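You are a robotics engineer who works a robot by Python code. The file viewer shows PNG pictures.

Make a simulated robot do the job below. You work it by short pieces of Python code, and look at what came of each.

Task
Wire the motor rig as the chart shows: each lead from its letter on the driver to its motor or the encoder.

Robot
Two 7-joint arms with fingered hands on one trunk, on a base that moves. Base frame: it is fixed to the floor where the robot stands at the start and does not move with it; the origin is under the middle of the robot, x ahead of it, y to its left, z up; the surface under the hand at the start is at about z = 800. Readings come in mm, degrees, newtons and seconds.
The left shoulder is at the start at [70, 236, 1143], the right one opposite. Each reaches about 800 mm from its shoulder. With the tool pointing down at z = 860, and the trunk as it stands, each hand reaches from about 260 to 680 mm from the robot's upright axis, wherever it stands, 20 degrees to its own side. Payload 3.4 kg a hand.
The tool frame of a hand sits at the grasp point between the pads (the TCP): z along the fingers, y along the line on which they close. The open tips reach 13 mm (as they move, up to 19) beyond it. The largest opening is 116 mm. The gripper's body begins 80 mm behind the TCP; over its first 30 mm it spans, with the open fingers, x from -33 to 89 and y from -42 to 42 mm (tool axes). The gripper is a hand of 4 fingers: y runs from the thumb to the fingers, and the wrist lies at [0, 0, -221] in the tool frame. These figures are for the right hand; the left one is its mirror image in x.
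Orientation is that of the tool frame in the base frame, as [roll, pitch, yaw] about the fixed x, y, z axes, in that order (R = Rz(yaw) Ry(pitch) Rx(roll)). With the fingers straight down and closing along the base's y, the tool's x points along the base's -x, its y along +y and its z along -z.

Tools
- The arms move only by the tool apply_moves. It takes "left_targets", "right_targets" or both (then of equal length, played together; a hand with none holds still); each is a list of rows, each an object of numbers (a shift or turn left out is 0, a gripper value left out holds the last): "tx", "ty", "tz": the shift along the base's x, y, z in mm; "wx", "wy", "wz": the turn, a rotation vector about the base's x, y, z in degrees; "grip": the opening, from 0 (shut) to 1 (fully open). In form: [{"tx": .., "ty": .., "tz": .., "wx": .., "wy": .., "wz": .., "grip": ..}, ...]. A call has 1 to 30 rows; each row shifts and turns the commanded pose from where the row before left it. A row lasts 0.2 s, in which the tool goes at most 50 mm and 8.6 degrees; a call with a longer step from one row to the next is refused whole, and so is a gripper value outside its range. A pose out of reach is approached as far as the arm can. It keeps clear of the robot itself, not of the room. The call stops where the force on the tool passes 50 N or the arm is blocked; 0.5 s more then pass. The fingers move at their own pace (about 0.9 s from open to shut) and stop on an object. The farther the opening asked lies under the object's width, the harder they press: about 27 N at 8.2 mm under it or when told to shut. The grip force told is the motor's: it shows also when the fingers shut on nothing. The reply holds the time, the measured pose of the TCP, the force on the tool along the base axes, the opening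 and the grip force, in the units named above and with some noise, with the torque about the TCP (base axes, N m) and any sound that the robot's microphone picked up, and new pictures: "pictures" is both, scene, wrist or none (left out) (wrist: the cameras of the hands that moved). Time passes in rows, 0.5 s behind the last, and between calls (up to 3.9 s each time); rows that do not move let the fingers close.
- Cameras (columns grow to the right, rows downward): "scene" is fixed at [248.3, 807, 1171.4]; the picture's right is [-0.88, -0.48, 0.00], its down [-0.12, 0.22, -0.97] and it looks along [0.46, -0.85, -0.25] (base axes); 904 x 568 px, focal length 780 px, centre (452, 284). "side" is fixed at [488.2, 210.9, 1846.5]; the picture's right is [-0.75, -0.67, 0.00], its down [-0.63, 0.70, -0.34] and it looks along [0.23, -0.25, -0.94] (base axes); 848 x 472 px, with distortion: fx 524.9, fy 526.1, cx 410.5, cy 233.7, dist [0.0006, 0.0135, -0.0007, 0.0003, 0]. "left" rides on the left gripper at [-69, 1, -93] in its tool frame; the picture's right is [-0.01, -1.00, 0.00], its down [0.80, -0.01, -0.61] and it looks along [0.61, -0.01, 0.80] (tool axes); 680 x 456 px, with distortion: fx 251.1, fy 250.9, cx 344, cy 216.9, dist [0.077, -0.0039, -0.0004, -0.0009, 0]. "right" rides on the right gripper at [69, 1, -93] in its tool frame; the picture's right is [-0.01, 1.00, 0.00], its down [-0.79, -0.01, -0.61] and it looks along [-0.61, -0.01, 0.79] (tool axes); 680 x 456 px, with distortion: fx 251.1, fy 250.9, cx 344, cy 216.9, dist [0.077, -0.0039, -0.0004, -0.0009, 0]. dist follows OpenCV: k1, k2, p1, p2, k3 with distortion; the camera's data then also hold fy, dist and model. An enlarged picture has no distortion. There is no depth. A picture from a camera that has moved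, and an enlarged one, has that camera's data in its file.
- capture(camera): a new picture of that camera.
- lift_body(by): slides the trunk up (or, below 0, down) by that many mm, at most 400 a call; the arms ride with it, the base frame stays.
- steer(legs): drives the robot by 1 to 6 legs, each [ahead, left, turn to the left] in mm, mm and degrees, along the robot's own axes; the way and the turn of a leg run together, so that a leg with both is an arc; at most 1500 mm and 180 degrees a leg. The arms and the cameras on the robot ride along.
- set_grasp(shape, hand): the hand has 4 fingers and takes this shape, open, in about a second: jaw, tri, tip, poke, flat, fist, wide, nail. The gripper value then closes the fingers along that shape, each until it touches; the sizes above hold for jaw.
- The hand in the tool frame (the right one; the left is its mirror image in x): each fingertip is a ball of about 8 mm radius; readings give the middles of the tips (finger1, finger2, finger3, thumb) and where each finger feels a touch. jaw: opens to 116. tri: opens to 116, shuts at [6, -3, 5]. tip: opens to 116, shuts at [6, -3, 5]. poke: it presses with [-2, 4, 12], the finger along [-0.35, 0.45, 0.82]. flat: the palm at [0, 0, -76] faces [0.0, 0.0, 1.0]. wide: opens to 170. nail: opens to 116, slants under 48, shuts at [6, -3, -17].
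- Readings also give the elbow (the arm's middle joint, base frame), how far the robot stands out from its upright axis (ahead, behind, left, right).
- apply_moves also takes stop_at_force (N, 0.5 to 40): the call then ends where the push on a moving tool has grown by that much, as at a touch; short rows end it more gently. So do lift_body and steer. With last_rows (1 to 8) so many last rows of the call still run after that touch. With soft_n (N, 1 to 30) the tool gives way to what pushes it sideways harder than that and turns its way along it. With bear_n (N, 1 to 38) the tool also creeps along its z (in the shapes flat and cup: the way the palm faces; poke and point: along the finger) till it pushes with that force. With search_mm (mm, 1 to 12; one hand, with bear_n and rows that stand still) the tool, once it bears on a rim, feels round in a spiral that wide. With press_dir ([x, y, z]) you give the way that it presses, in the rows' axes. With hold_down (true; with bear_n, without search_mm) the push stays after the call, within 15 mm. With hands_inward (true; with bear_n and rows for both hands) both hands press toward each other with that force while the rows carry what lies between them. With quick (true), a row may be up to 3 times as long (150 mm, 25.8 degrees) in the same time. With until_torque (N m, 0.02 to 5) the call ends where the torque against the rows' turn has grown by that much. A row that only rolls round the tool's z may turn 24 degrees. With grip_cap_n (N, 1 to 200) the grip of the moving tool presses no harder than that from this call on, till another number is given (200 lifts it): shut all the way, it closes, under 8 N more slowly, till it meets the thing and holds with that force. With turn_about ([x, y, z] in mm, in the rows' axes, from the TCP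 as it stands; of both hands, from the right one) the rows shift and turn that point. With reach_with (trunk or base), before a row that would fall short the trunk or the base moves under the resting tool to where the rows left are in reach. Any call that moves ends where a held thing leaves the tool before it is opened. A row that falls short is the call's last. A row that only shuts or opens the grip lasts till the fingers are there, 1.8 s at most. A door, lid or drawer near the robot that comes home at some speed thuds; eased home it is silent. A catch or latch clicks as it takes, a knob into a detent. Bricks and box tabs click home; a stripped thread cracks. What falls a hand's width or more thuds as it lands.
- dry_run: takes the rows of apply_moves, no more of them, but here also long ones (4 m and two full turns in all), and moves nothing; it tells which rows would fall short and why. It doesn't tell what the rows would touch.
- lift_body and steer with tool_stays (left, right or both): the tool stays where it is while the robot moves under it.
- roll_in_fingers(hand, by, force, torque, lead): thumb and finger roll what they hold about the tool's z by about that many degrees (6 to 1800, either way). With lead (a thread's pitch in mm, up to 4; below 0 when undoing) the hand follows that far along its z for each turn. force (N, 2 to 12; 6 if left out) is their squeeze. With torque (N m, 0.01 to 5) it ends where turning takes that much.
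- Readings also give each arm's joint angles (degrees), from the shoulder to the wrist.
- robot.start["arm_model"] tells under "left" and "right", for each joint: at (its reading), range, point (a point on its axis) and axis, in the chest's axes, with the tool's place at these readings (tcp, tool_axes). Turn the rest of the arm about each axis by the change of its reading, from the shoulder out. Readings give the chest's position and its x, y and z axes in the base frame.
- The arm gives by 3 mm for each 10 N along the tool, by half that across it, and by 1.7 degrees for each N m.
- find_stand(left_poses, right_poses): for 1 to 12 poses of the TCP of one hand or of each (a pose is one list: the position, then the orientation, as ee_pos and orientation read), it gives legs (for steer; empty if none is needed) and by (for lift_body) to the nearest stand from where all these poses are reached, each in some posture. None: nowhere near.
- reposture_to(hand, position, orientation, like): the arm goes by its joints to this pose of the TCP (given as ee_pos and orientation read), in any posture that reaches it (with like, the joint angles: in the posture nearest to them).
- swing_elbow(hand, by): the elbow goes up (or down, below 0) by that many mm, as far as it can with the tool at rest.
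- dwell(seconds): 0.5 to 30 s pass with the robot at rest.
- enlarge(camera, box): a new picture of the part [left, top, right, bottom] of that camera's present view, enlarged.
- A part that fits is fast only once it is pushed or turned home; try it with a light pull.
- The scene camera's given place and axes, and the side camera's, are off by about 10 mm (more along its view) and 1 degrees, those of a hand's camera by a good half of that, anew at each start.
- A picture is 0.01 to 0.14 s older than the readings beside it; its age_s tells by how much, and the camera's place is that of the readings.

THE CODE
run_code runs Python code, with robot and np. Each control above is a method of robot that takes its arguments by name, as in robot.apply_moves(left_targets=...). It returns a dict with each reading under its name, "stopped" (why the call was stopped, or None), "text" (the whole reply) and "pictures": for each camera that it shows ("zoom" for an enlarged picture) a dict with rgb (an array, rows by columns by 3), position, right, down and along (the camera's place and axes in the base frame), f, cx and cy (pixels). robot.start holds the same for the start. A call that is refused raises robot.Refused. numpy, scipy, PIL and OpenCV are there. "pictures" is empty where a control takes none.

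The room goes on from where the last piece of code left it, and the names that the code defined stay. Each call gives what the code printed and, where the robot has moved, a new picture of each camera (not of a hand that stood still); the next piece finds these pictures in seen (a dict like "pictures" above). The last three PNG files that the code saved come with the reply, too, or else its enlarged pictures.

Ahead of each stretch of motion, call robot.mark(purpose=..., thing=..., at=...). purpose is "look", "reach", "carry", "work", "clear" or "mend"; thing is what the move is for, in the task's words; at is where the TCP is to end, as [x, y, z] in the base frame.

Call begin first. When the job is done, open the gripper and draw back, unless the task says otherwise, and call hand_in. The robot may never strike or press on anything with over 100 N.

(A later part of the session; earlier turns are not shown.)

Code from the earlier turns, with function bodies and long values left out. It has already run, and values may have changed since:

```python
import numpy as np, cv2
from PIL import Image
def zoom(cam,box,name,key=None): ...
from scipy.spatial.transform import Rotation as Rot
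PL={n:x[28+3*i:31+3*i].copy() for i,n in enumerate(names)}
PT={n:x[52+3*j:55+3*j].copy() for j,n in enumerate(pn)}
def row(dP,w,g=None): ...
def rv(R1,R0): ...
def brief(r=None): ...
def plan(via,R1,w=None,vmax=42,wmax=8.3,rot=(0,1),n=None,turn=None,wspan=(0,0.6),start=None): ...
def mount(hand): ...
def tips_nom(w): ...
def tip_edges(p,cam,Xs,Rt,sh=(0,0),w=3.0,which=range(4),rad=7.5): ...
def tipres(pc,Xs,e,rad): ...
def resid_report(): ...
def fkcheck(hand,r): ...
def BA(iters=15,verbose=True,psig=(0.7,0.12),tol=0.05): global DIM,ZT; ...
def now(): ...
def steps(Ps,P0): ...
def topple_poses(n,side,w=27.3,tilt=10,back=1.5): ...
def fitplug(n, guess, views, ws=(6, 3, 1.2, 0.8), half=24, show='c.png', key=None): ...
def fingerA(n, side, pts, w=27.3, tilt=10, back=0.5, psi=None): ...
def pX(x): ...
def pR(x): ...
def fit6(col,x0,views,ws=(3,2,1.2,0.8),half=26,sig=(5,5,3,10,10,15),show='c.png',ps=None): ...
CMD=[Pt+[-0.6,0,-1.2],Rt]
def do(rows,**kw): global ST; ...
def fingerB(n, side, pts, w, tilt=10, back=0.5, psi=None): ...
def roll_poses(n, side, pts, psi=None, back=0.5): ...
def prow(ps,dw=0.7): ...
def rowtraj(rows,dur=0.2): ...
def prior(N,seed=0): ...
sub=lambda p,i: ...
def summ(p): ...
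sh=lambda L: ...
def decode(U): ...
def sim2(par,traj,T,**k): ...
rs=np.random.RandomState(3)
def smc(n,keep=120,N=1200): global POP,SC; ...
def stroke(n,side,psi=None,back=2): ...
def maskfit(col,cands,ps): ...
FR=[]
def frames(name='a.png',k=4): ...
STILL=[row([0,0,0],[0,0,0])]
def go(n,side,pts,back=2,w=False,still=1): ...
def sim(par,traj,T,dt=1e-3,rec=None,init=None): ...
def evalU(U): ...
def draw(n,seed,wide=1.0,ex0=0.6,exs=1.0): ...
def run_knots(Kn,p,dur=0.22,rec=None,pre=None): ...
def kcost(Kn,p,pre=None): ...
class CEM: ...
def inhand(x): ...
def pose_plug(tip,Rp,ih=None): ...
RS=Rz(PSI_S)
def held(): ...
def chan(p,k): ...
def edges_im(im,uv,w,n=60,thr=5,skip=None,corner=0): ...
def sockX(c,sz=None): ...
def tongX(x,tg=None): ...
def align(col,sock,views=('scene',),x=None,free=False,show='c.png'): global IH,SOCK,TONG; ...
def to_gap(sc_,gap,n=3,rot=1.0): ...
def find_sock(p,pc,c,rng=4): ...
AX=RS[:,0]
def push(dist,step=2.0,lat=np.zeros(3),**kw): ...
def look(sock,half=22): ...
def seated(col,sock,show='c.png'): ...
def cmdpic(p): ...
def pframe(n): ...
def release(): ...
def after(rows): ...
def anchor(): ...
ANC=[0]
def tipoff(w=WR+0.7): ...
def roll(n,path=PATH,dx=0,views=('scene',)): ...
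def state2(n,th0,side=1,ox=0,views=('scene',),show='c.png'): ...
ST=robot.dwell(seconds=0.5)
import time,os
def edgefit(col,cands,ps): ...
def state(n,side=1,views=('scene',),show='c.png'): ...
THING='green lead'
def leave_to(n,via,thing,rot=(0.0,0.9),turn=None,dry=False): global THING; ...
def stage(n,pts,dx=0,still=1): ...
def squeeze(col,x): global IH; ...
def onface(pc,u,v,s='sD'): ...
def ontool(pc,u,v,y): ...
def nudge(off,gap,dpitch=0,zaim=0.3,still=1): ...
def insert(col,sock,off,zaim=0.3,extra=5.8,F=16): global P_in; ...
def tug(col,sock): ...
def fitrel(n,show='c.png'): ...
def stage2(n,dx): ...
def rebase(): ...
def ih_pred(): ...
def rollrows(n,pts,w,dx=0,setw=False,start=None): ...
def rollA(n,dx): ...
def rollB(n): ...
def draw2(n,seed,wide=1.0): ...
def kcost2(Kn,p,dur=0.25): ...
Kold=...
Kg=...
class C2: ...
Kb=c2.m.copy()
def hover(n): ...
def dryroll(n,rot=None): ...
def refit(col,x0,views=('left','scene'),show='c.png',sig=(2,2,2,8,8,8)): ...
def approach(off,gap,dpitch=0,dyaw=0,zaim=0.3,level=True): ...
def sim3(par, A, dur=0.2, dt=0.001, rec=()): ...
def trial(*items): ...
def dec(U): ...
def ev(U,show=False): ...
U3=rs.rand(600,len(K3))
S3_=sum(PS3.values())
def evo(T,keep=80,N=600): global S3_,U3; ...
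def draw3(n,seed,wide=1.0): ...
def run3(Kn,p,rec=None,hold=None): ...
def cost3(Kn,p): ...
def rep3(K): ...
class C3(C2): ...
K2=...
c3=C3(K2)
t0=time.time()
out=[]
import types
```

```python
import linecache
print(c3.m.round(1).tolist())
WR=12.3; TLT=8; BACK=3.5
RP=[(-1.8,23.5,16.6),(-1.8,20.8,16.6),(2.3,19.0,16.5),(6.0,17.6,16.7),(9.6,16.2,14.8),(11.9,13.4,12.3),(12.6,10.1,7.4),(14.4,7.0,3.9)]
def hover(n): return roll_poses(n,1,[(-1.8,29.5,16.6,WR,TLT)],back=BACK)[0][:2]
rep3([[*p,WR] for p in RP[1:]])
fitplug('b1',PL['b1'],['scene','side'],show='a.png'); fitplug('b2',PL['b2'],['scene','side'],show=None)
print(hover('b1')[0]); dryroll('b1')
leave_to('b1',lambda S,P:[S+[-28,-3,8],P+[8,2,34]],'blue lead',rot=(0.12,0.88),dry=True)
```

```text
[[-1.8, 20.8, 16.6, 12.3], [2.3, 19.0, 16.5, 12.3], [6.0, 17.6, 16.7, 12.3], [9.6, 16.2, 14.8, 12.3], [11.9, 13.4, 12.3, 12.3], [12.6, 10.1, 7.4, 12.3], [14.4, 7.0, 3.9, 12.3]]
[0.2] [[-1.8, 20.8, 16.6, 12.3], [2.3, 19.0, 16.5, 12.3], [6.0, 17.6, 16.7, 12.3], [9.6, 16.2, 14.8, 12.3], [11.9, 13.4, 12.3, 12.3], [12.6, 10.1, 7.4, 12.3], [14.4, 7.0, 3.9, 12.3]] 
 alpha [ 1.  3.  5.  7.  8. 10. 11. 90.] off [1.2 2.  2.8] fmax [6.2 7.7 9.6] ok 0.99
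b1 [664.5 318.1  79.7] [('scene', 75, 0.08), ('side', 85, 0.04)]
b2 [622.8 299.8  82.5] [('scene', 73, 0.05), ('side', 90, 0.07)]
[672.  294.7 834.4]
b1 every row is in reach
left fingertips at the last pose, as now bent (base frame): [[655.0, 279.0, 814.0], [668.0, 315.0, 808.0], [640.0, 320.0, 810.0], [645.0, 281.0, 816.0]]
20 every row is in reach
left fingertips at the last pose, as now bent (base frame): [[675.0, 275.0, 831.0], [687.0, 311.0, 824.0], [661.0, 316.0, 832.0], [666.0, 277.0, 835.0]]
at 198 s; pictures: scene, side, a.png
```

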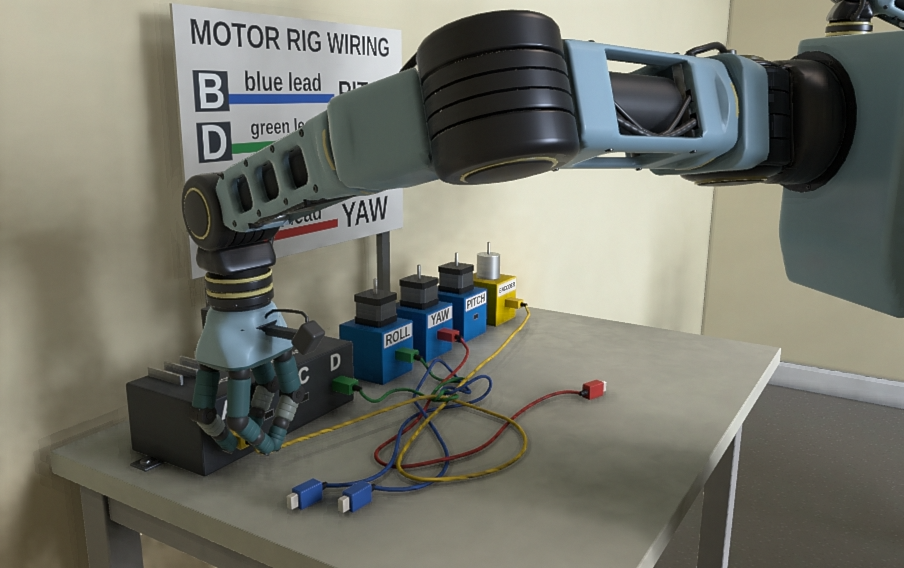

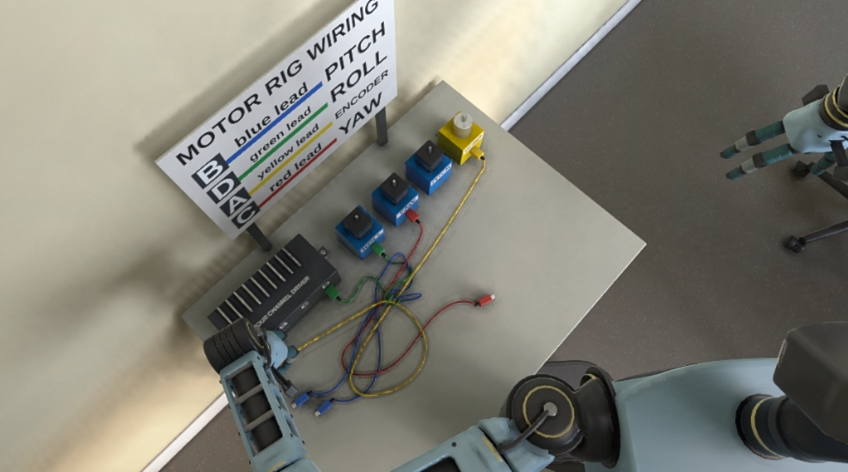

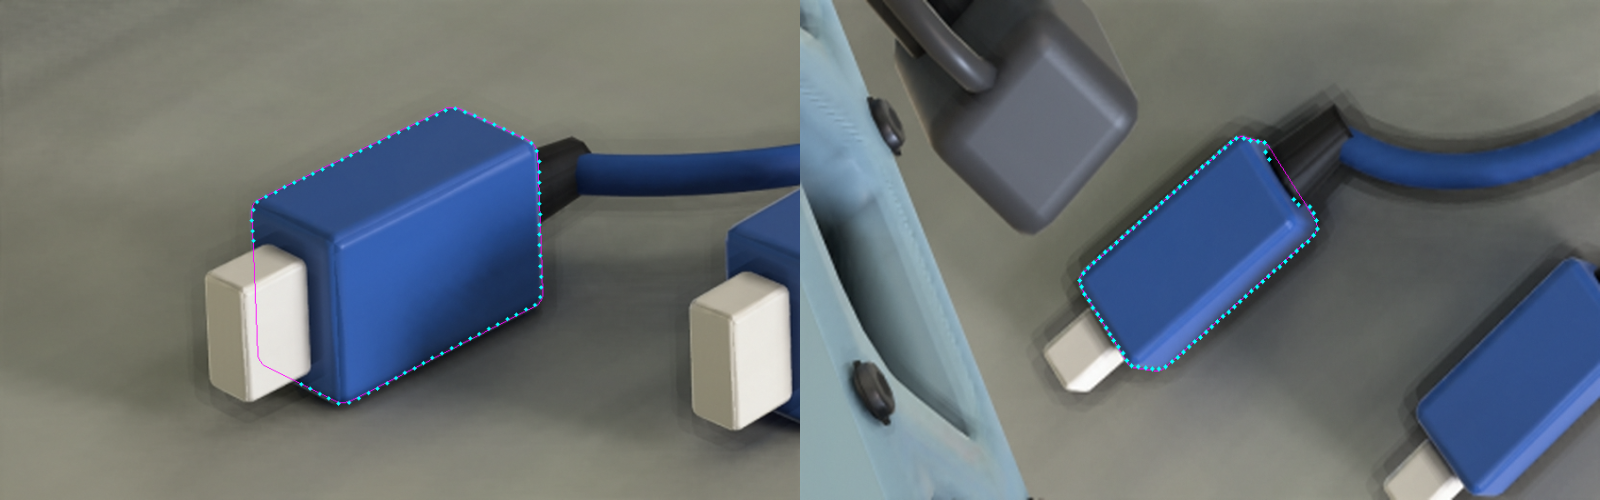

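```python
if leave_to('b1',lambda S,P:[S+[-28,-3,8],P+[8,2,34]],'blue lead',rot=(0.12,0.88)):
    print(anchor()); fitrel('b1'); TO=tipoff(WR+.7); print(TO)
```

```text
20 every row is in reach
left fingertips at the last pose, as now bent (base frame): [[675.0, 275.0, 831.0], [687.0, 311.0, 824.0], [661.0, 316.0, 832.0], [666.0, 277.0, 835.0]]
actual-cmd [-0.32, -1.16, -1.58] [-0.17, -0.24, -0.04] reading-actual [1.2, 0.7, 0.9]
actual-cmd [1.84, 0.31, -0.54] [0.04, 0.02, 0.02] reading-actual [0.8, -0.2, 0.8]
t 202.8 stopped None | tcp [674.6 294.9 834.7] ori [-163.3, 7.6, 82.0] | pinch [675.9 313.  828.2] w 13.6 gf 0.0 F [0.2, -0.3, 0.0] M [0.02, -0.05, 0.03]
  q [22.5, 121.4, -78.3, 93.1, -43.3, 61.3, 170.5] elbow [513.6, 307.9, 1251.3] tips [[-19.4, 15.1, 3.4], [19.1, 14.0, 4.4], [18.6, -14.0, 4.1], [-18.6, -15.2, 5.3]]
   ["left joints allow a turn about the tool's z of: [350.0, -60.0]"]
[ 2.2  0.2 -0.1]
coarse [ 1.  -0.2]
b1 [665.47, 317.73, 79.71, 0.14] moved [0.0, -0.2, 3.0, 0.1] 65 edges, res 0.05
[-0.73, -0.38]
at 203 s; pictures: scene, left, side, c.png
```

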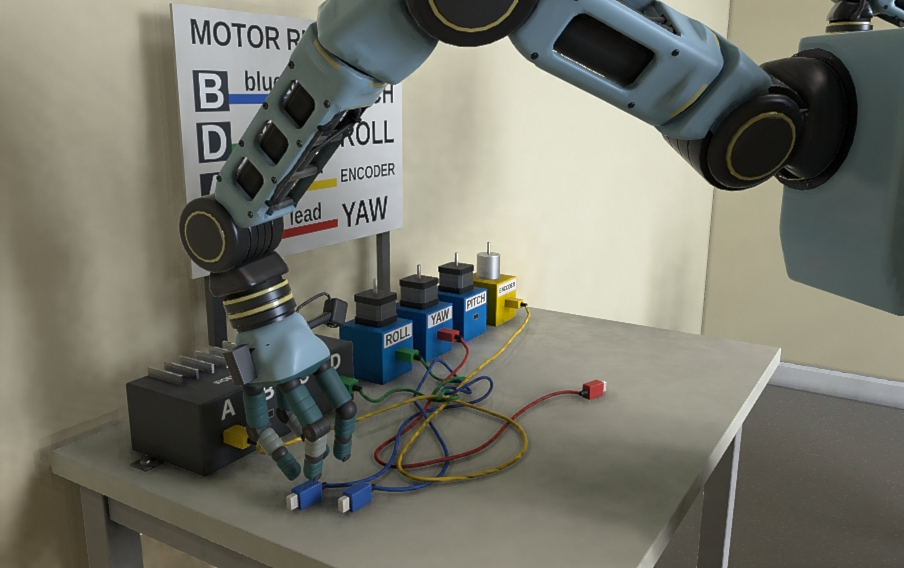

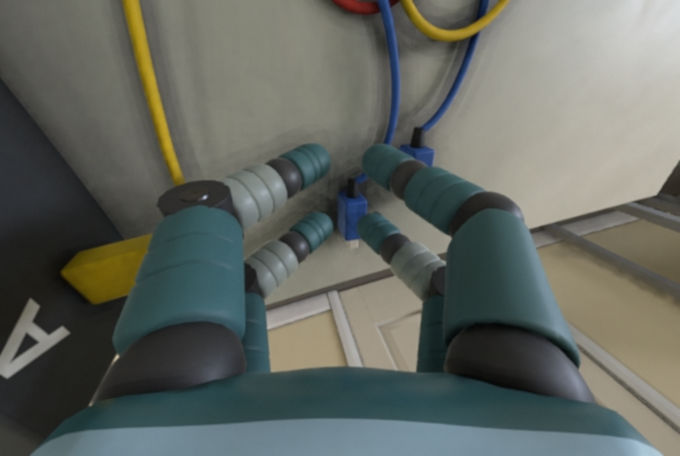

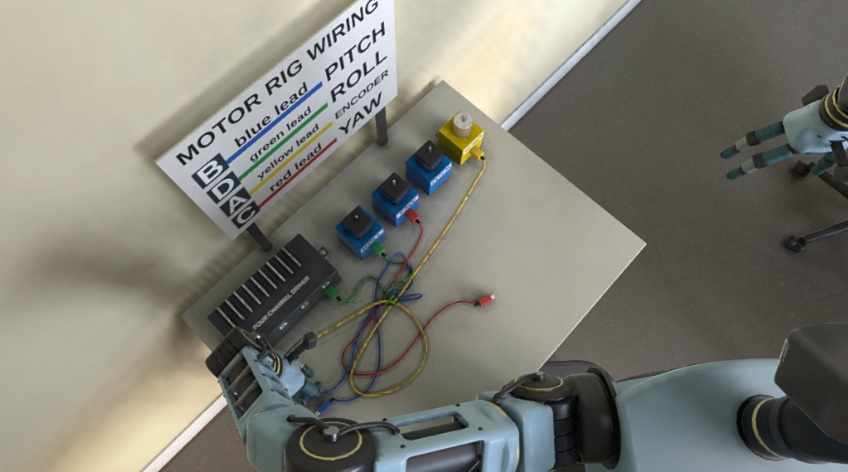

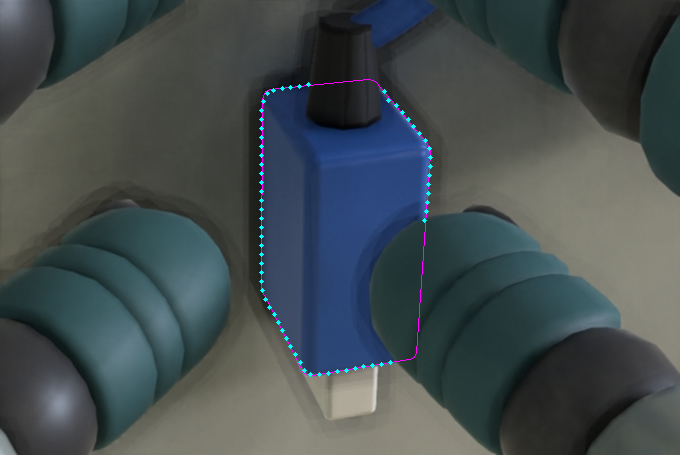

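```python
Ps=np.array([now()[0] for i in range(6)]); print((Ps-CMD[0]).round(2), ANC)
fitrel('b1'); TO=tipoff(WR+.7); print(TO)
print(robot.dry_run(left_targets=rollrows('b1',RP,WR,dx=-TO[0]))['text'])
print([ {k:round(v,1) for k,v in r.items()} for r in rollrows('b1',RP,WR,dx=-TO[0])])
zoom('scene',[230,400,400,530],'a.png')
```

```text
[[ 1.1  0.2 -0.5]
 [ 1.1  0.2 -0.5]
 [ 1.1  0.2 -0.5]
 [ 1.1  0.2 -0.5]
 [ 1.1  0.2 -0.5]
 [ 1.1  0.2 -0.5]] [3]
coarse [0. 0.]
b1 [665.46, 317.73, 79.68, 0.14] moved [-0.0, -0.0, 3.0, 0.1] 66 edges, res 0.04
[-0.73, -0.38]
every row is in reach
left fingertips at the last pose, as now bent (base frame): [[667.0, 277.0, 813.0], [672.0, 314.0, 808.0], [644.0, 319.0, 810.0], [637.0, 282.0, 814.0]]
[{'tx': -0.9, 'ty': -0.2, 'tz': -5.8, 'wx': -0.0, 'wy': 0.0, 'wz': -0.0}, {'tx': 0.0, 'ty': 0.0, 'tz': -2.7, 'wx': 0.0, 'wy': 0.0, 'wz': 0.0}, {'tx': -4.0, 'ty': 0.7, 'tz': -1.8, 'wx': -0.0, 'wy': -0.1, 'wz': 0.0}, {'tx': -3.6, 'ty': 0.7, 'tz': -1.5, 'wx': 0.0, 'wy': 0.2, 'wz': -0.0}, {'tx': -3.7, 'ty': 0.7, 'tz': -0.9, 'wx': -0.3, 'wy': -1.9, 'wz': -0.0}, {'tx': -2.4, 'ty': 0.4, 'tz': -2.1, 'wx': -0.4, 'wy': -2.5, 'wz': 0.0}, {'tx': -1.1, 'ty': 0.2, 'tz': -2.0, 'wx': -0.9, 'wy': -4.8, 'wz': -0.0}, {'tx': -2.1, 'ty': 0.4, 'tz': -2.2, 'wx': -0.6, 'wy': -3.4, 'wz': 0.0}]
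at 203 s; pictures: scene, side, c.png, a.png
```

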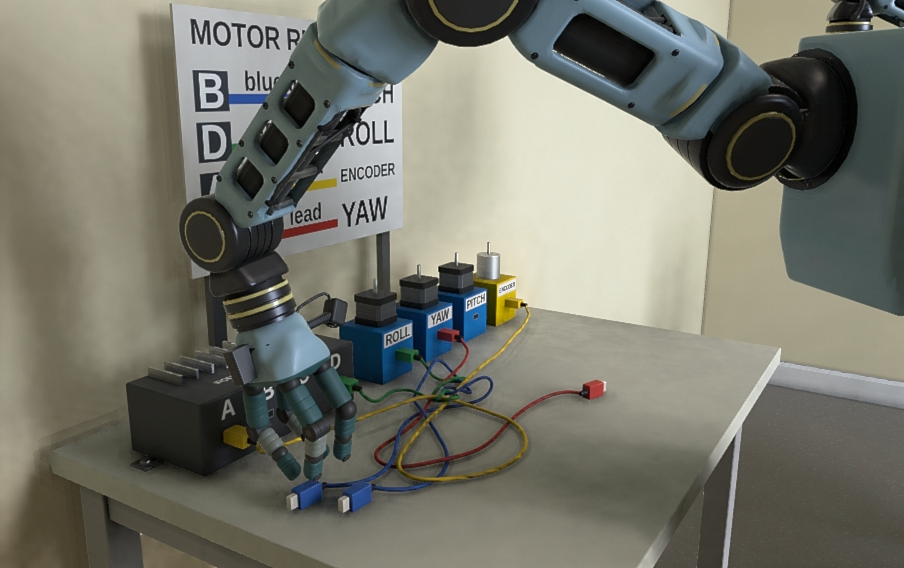

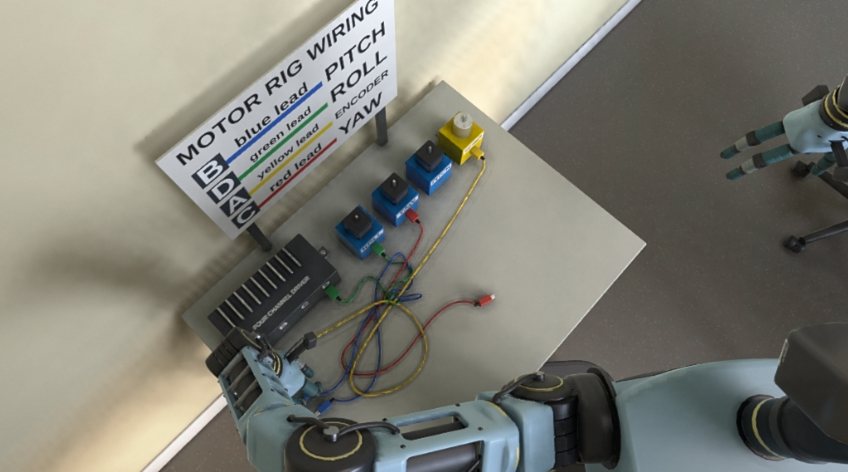

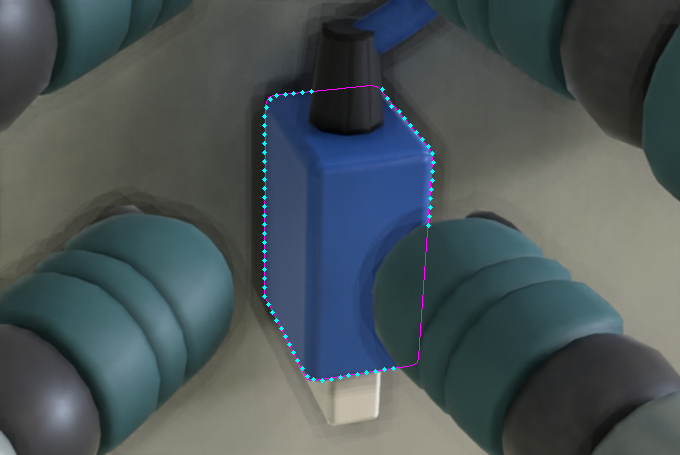

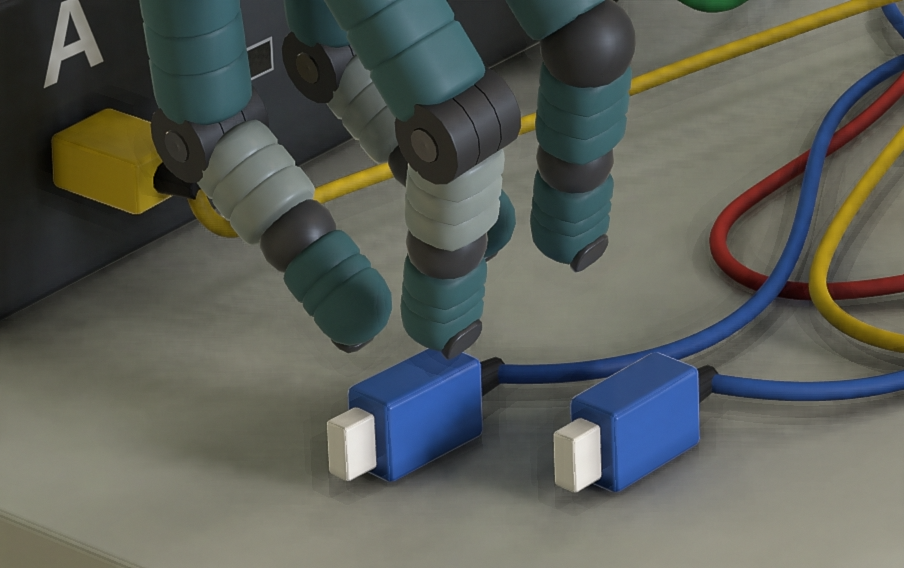

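```python
FR.clear(); robot.mark(purpose='reach',thing=THING,at=roll_poses('b1',1,[(15.2,7,3.9,WR,TLT)],back=BACK)[0][0].round().tolist())
do(rollrows('b1',RP,WR,dx=0.4)+STILL); brief(); th,O,A,x=state('b1'); print(x)
```

```text
actual-cmd [0.73, 0.24, 2.11] [0.36, -0.24, 0.15] reading-actual [0.7, 1.7, -0.7]
t 204.9 stopped None | tcp [656.6 299.6 816.9] ori [-176.4, 7.6, 80.2] | pinch [658.6 317.3 808.5] w 13.2 gf 0.1 F [0.6, 0.5, 7.6] M [0.15, -0.11, 0.0]
  q [16.2, 129.0, -85.3, 105.8, -30.4, 36.8, 157.0] elbow [502.3, 293.4, 1283.3] tips [[-19.4, 15.1, 3.4], [18.3, 14.4, 5.7], [19.2, -15.8, 6.4], [-18.6, -15.2, 5.3]]
   ['left_touch: [-, [22.0, 13.6, 10.8], [18.0, -9.0, 6.3], -]', "left joints allow a turn about the tool's z of: [350.0, -80.0]"]
plug [659.2 319.3 809.6  76.4   5.5   7.4] shift [0.  0.5] [('left', 82), ('scene', 53)]
  theta 83 O [-7.8  0.5] A [15.9  8.1] u 4.5 dn 7.0 B [-14.3   7. ] C1 [-9.5 13.2] F lat -0.5 z 7.6 inst -0.5,7.6 touch [[9.1, 8.0], [-13.1, 1.5]] gf 0.1 tipsy [15.1, 14.4, -15.8, -15.2]
[659.2 319.3 809.6  76.4   5.5   7.4]
at 205 s; pictures: scene, left, side, c.png
```

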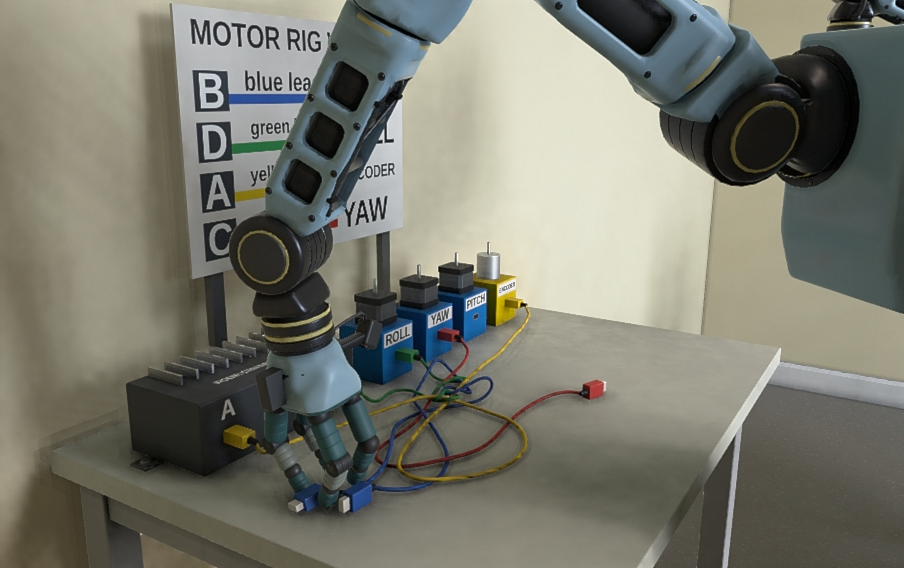

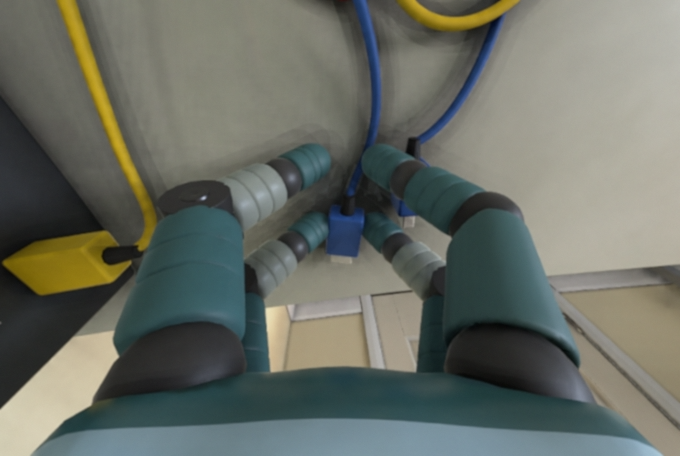

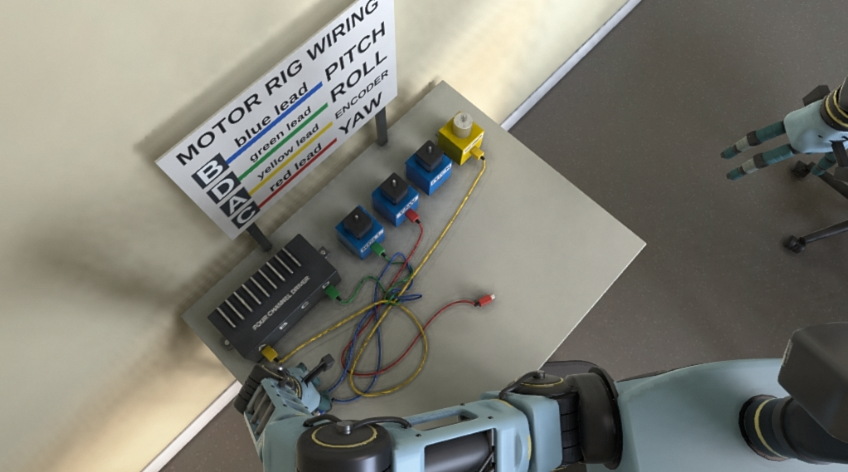

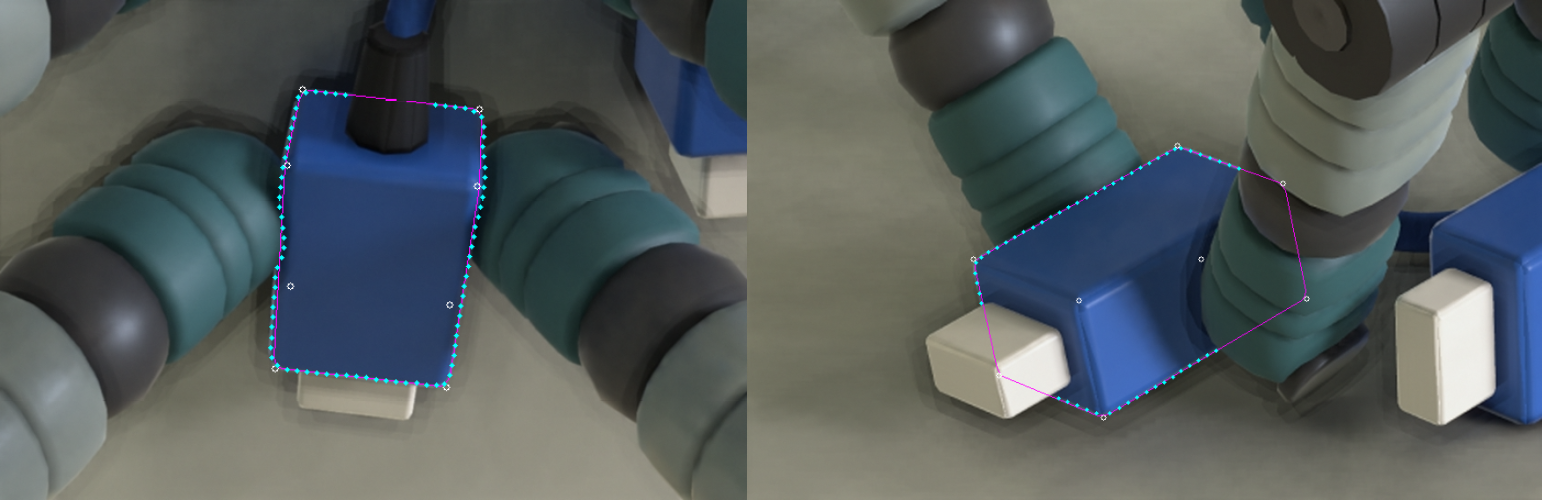

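```python
x=squeeze('blue',x)
x=refit('blue',x); IH=inhand(x); print(IH[0],rv(IH[1],np.diag([1,-1,-1.])))
a=zoom('scene',[270,330,560,525],'a.png')
```

```text
actual-cmd [1.75, 1.09, 1.28] [0.22, -0.22, 0.09] reading-actual [1.5, -0.8, 1.4]
t 206.5 stopped None | tcp [658.4 297.9 818.1] ori [-176.2, 7.8, 80.3] | pinch [661.6 315.9 812.3] w 5.8 gf 20.3 F [0.4, -0.6, 5.0] M [0.11, -0.1, -0.02]
  q [16.3, 128.8, -85.4, 105.7, -30.3, 36.8, 156.9] elbow [501.5, 296.4, 1285.9] tips [[-19.7, 5.8, 4.0], [18.9, 14.6, 2.0], [18.8, -14.0, 4.5], [-18.8, -4.2, 3.9]]
   ['left_mean force: [0.87, -0.77, 6.48]', 'left_touch: [-, [20.0, 9.7, 5.1], [18.0, -9.3, 5.1], -]', "left joints allow a turn about the tool's z of: [350.0, -80.0]"]
plug [660.3 320.2 810.   77.8   7.5   5.8] shift [0.9 0.6] [('left', 79), ('scene', 15)]
[22.5 -0.1  3.8] [2.3 0.4 2.4]
plug [660.3 320.1 810.3  77.9   8.7   5.5] shift [-0.2  0.7] [('left', 78), ('scene', 11)]
[22.3 -0.   3.5] [ 2.  -0.8  2.4]
at 207 s; pictures: scene, left, side, c.png, a.png
```

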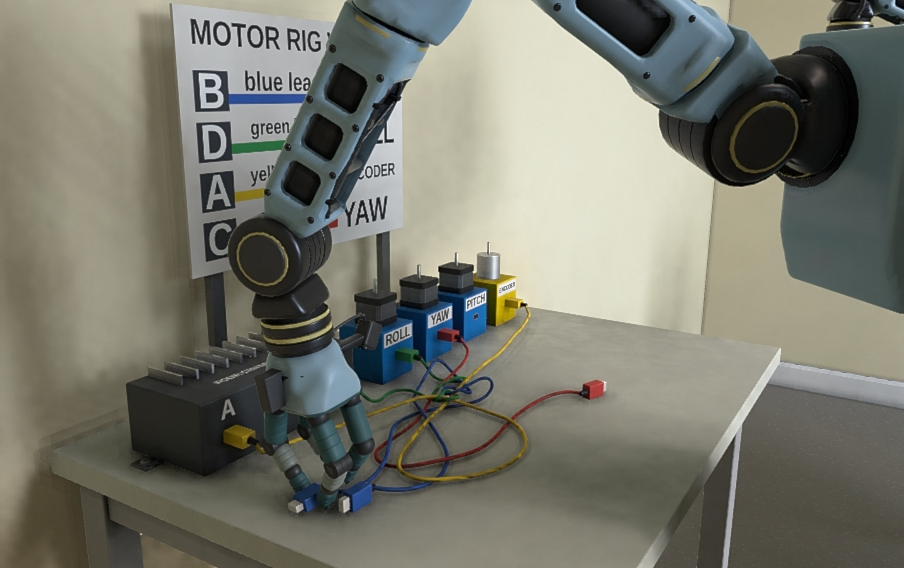

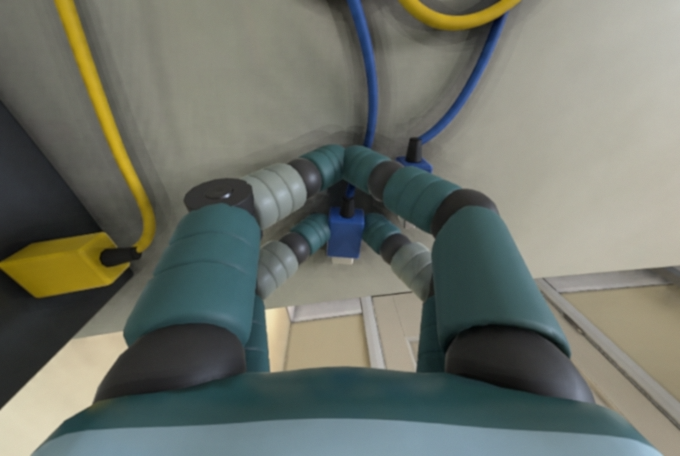

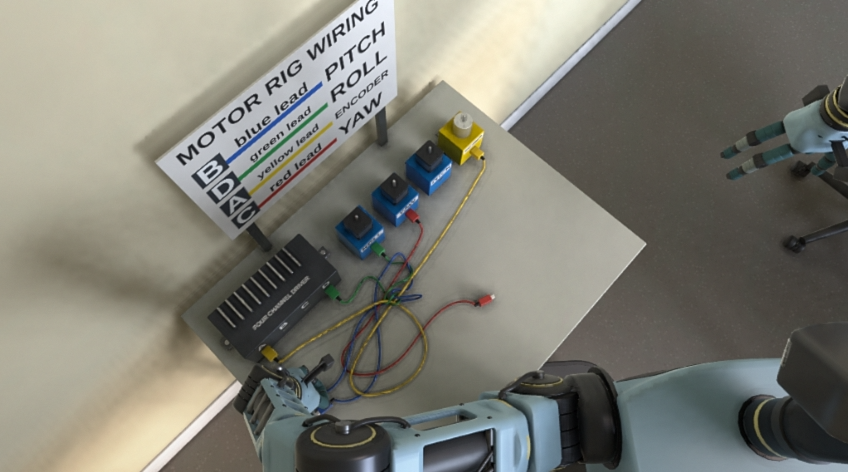

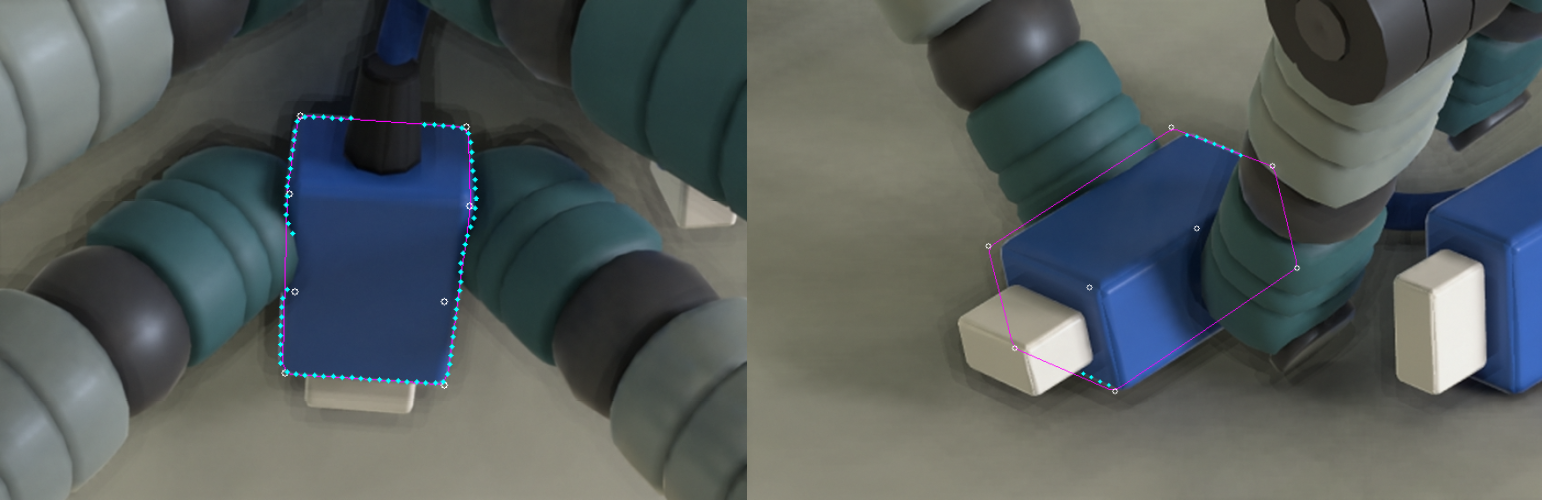

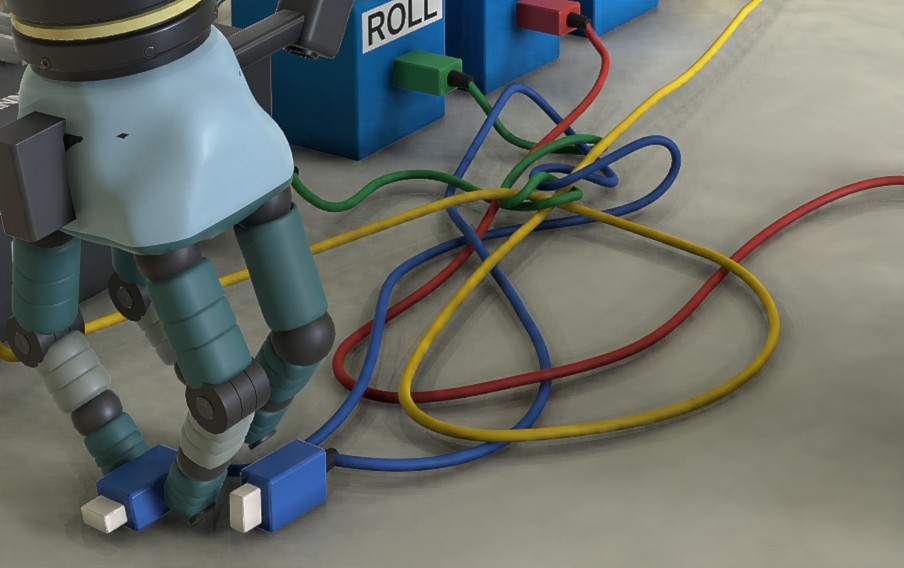

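```python
IHp=(IH[0]+[0.3,0,0.7],Rot.from_rotvec(np.radians([1.0,1.0,2.0])).as_matrix()@np.diag([1,-1,-1.]))
PA,RA_=pose_plug(PT['sPITCH']-AX*15,RS,IHp); P0=CMD[0].copy(); print(PA)
via=[P0+[2,-3,30],P0+[2,-50,70],[660,100,893],[665,-60,888],PA+[-30,36,26],PA]
rowsA=plan(via,RA_,start=CMD,rot=(0.08,0.62),vmax=42); print(len(rowsA)); d=robot.dry_run(left_targets=rowsA); print(d['text'][:400])
ys=[after(rowsA[:k+1])[0].round() for k in range(len(rowsA))]; print(ys)
k1=[i for i,p_ in enumerate(ys) if p_[1]<-70][0]+1
if d['text'].startswith('every'):
    robot.mark(purpose='carry',thing=THING,at=PA.round().tolist()); do(rowsA[:k1]); brief()
    if np.linalg.norm(ST['left_force'])<3:
        do(rowsA[k1:]+STILL*2,stop_at_force=6); brief()
    a=zoom('scene',[270,280,620,520],'a.png')
```

```text
[ 694.  -186.6  839.9]
21
every row is in reach
left fingertips at the last pose, as now bent (base frame): [[675.0, -192.0, 836.0], [713.0, -201.0, 837.0], [714.0, -173.0, 835.0], [676.0, -182.0, 837.0]]
[array([655., 297., 819.]), array([656., 296., 831.]), array([657., 288., 848.]), array([657., 270., 867.]), array([657., 241., 880.]), array([658., 209., 886.]), array([659., 177., 889.]), array([659., 145., 890.]), array([660., 113., 891.]), array([661.,  81., 891.]), array([662.,  49., 891.]), array([663.,  17., 890.]), array([663., -15., 889.]), array([664., -46., 886.]), array([665., -78., 882.]), array([ 664., -110.,  876.]), array([ 667., -140.,  867.]), array([ 676., -163.,  856.]), array([ 685., -176.,  847.]), array([ 692., -184.,  842.]), array([ 694., -187.,  840.])]
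actual-cmd [0.92, 1.34, -1.47] [0.12, -0.13, 0.32] reading-actual [0.3, -2.1, 0.1]
t 210.2 stopped None | tcp [665.8 -79.  880.9] ori [179.0, 0.9, -0.8] | pinch [684.6 -78.8 876.9] w 5.7 gf 19.5 F [0.5, -0.5, 0.0] M [0.03, 0.01, -0.03]
  q [-30.4, 138.4, 4.2, 116.3, -57.0, 44.9, 162.8] elbow [586.9, 140.0, 1305.6] tips [[-19.7, 5.8, 4.0], [19.0, 12.9, 2.9], [18.8, -14.0, 4.5], [-18.8, -4.2, 3.9]]
   ['left_touch: [-, [19.2, 9.1, 3.7], [17.6, -10.1, 4.9], -]', "left joints allow a turn about the tool's z of: [340.0, -10.0]"]
actual-cmd [0.7, 0.02, -0.99] [-0.05, -0.15, 0.39] reading-actual [0.3, -0.0, 0.7]
t 215.8 stopped None | tcp [ 695.  -186.6  839.6] ori [178.9, 0.9, -0.7] | pinch [ 713.8 -186.4  835.6] w 5.7 gf 19.9 F [0.3, 1.4, 0.4] M [0.01, 0.01, -0.03]
  q [-58.5, 146.7, 26.9, 90.7, -54.9, 49.6, 164.2] elbow [614.6, 48.8, 1242.8] tips [[-19.7, 5.8, 4.0], [19.0, 12.9, 2.9], [18.8, -14.0, 4.5], [-18.8, -4.2, 3.9]]
   ['left_mean force: [0.28, 0.63, 0.27]', 'left_touch: [-, [19.0, 7.8, 2.4], [17.8, -9.9, 4.5], -]', "left joints allow a turn about the tool's z of: [340.0, -10.0]"]
at 216 s; pictures: scene, left, side, a.png
```

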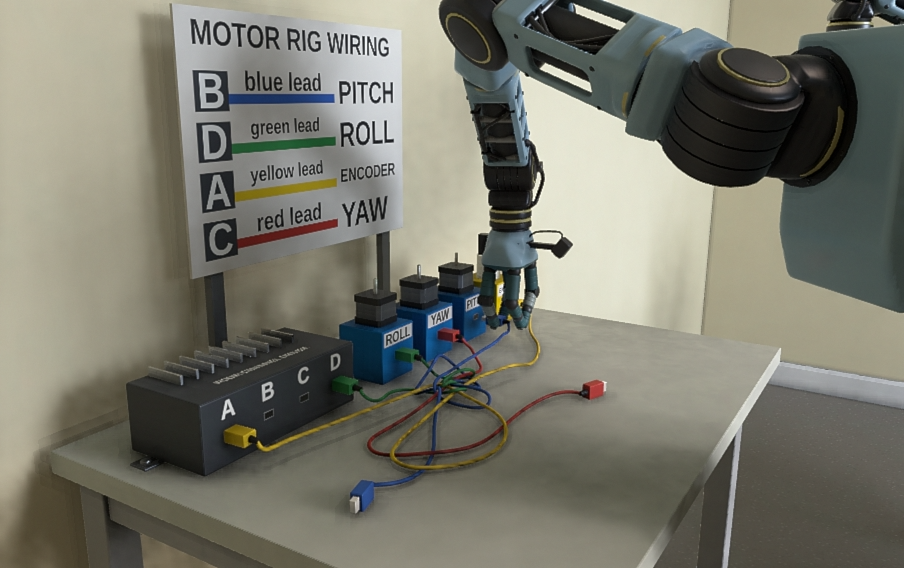

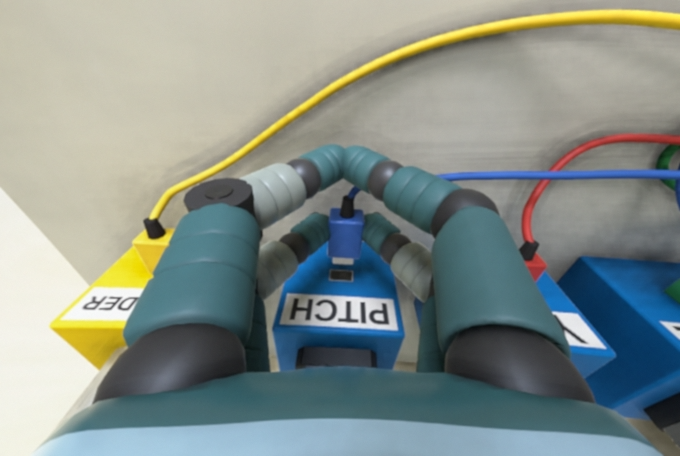

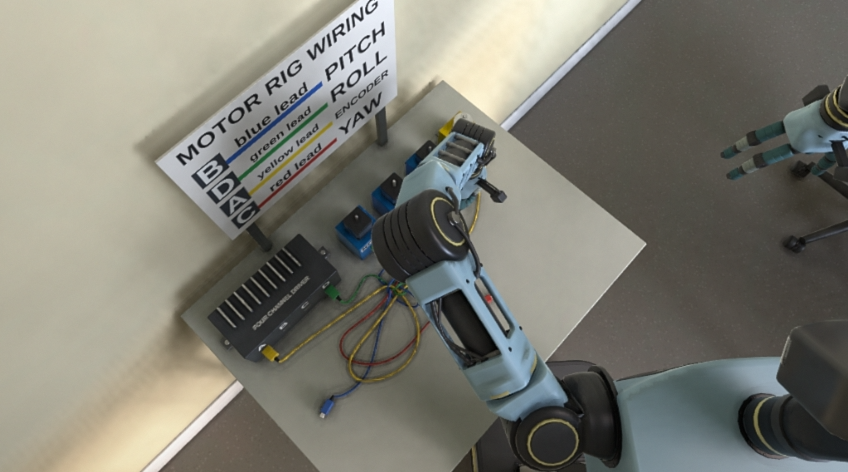

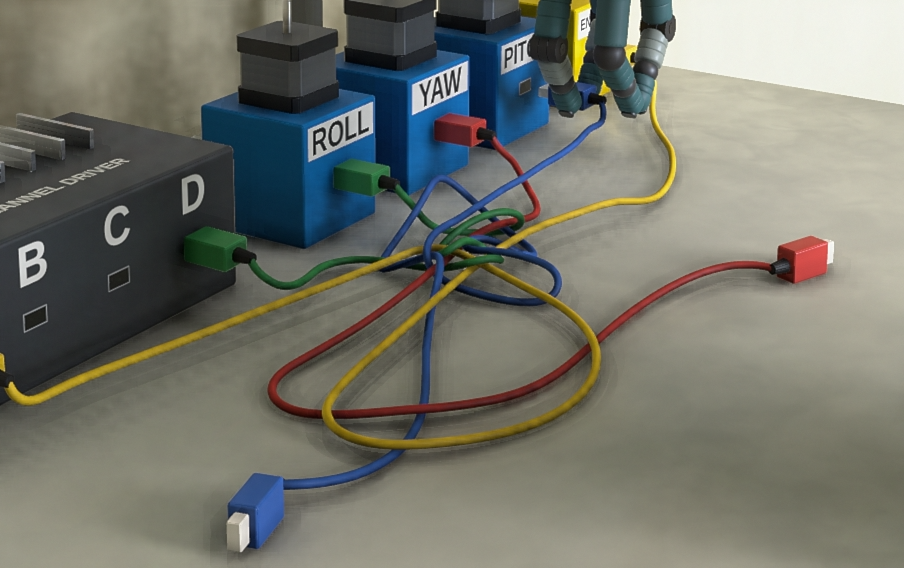

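```python
x=refit('blue',held(),show='a.png'); IH=inhand(x); print(IH[0],rv(IH[1],np.diag([1,-1,-1.])))
x,sc_,off=align('blue','sPITCH')
print(robot.dry_run(left_targets=[row(AX*3,[0,0,0])]*11)['text'])
```

```text
plug [ 717.5 -186.7  834.7   -3.1    0.6   -0.3] shift [-0.5 -0.6] [('left', 79), ('scene', 35)]
[22.8 -0.2  3.8] [0.8 0.3 2.5]
plug [ 717.2 -186.7  835.2   -3.4    0.3   -0.5] socket [ 751.2 -189.   835.1] tip-socket [-13.11, 0.32, -0.04] shift [-0.8 -0.2] n [[78, 26, 54], [51, 30, 54]] sc [23, 19] sizes [13.15, 7.12, 8.11, 12.03, 5.84]
every row is in reach
left fingertips at the last pose, as now bent (base frame): [[708.0, -194.0, 836.0], [746.0, -202.0, 837.0], [747.0, -175.0, 835.0], [709.0, -184.0, 837.0]]
at 216 s; pictures: scene, side, a.png, c.png
```

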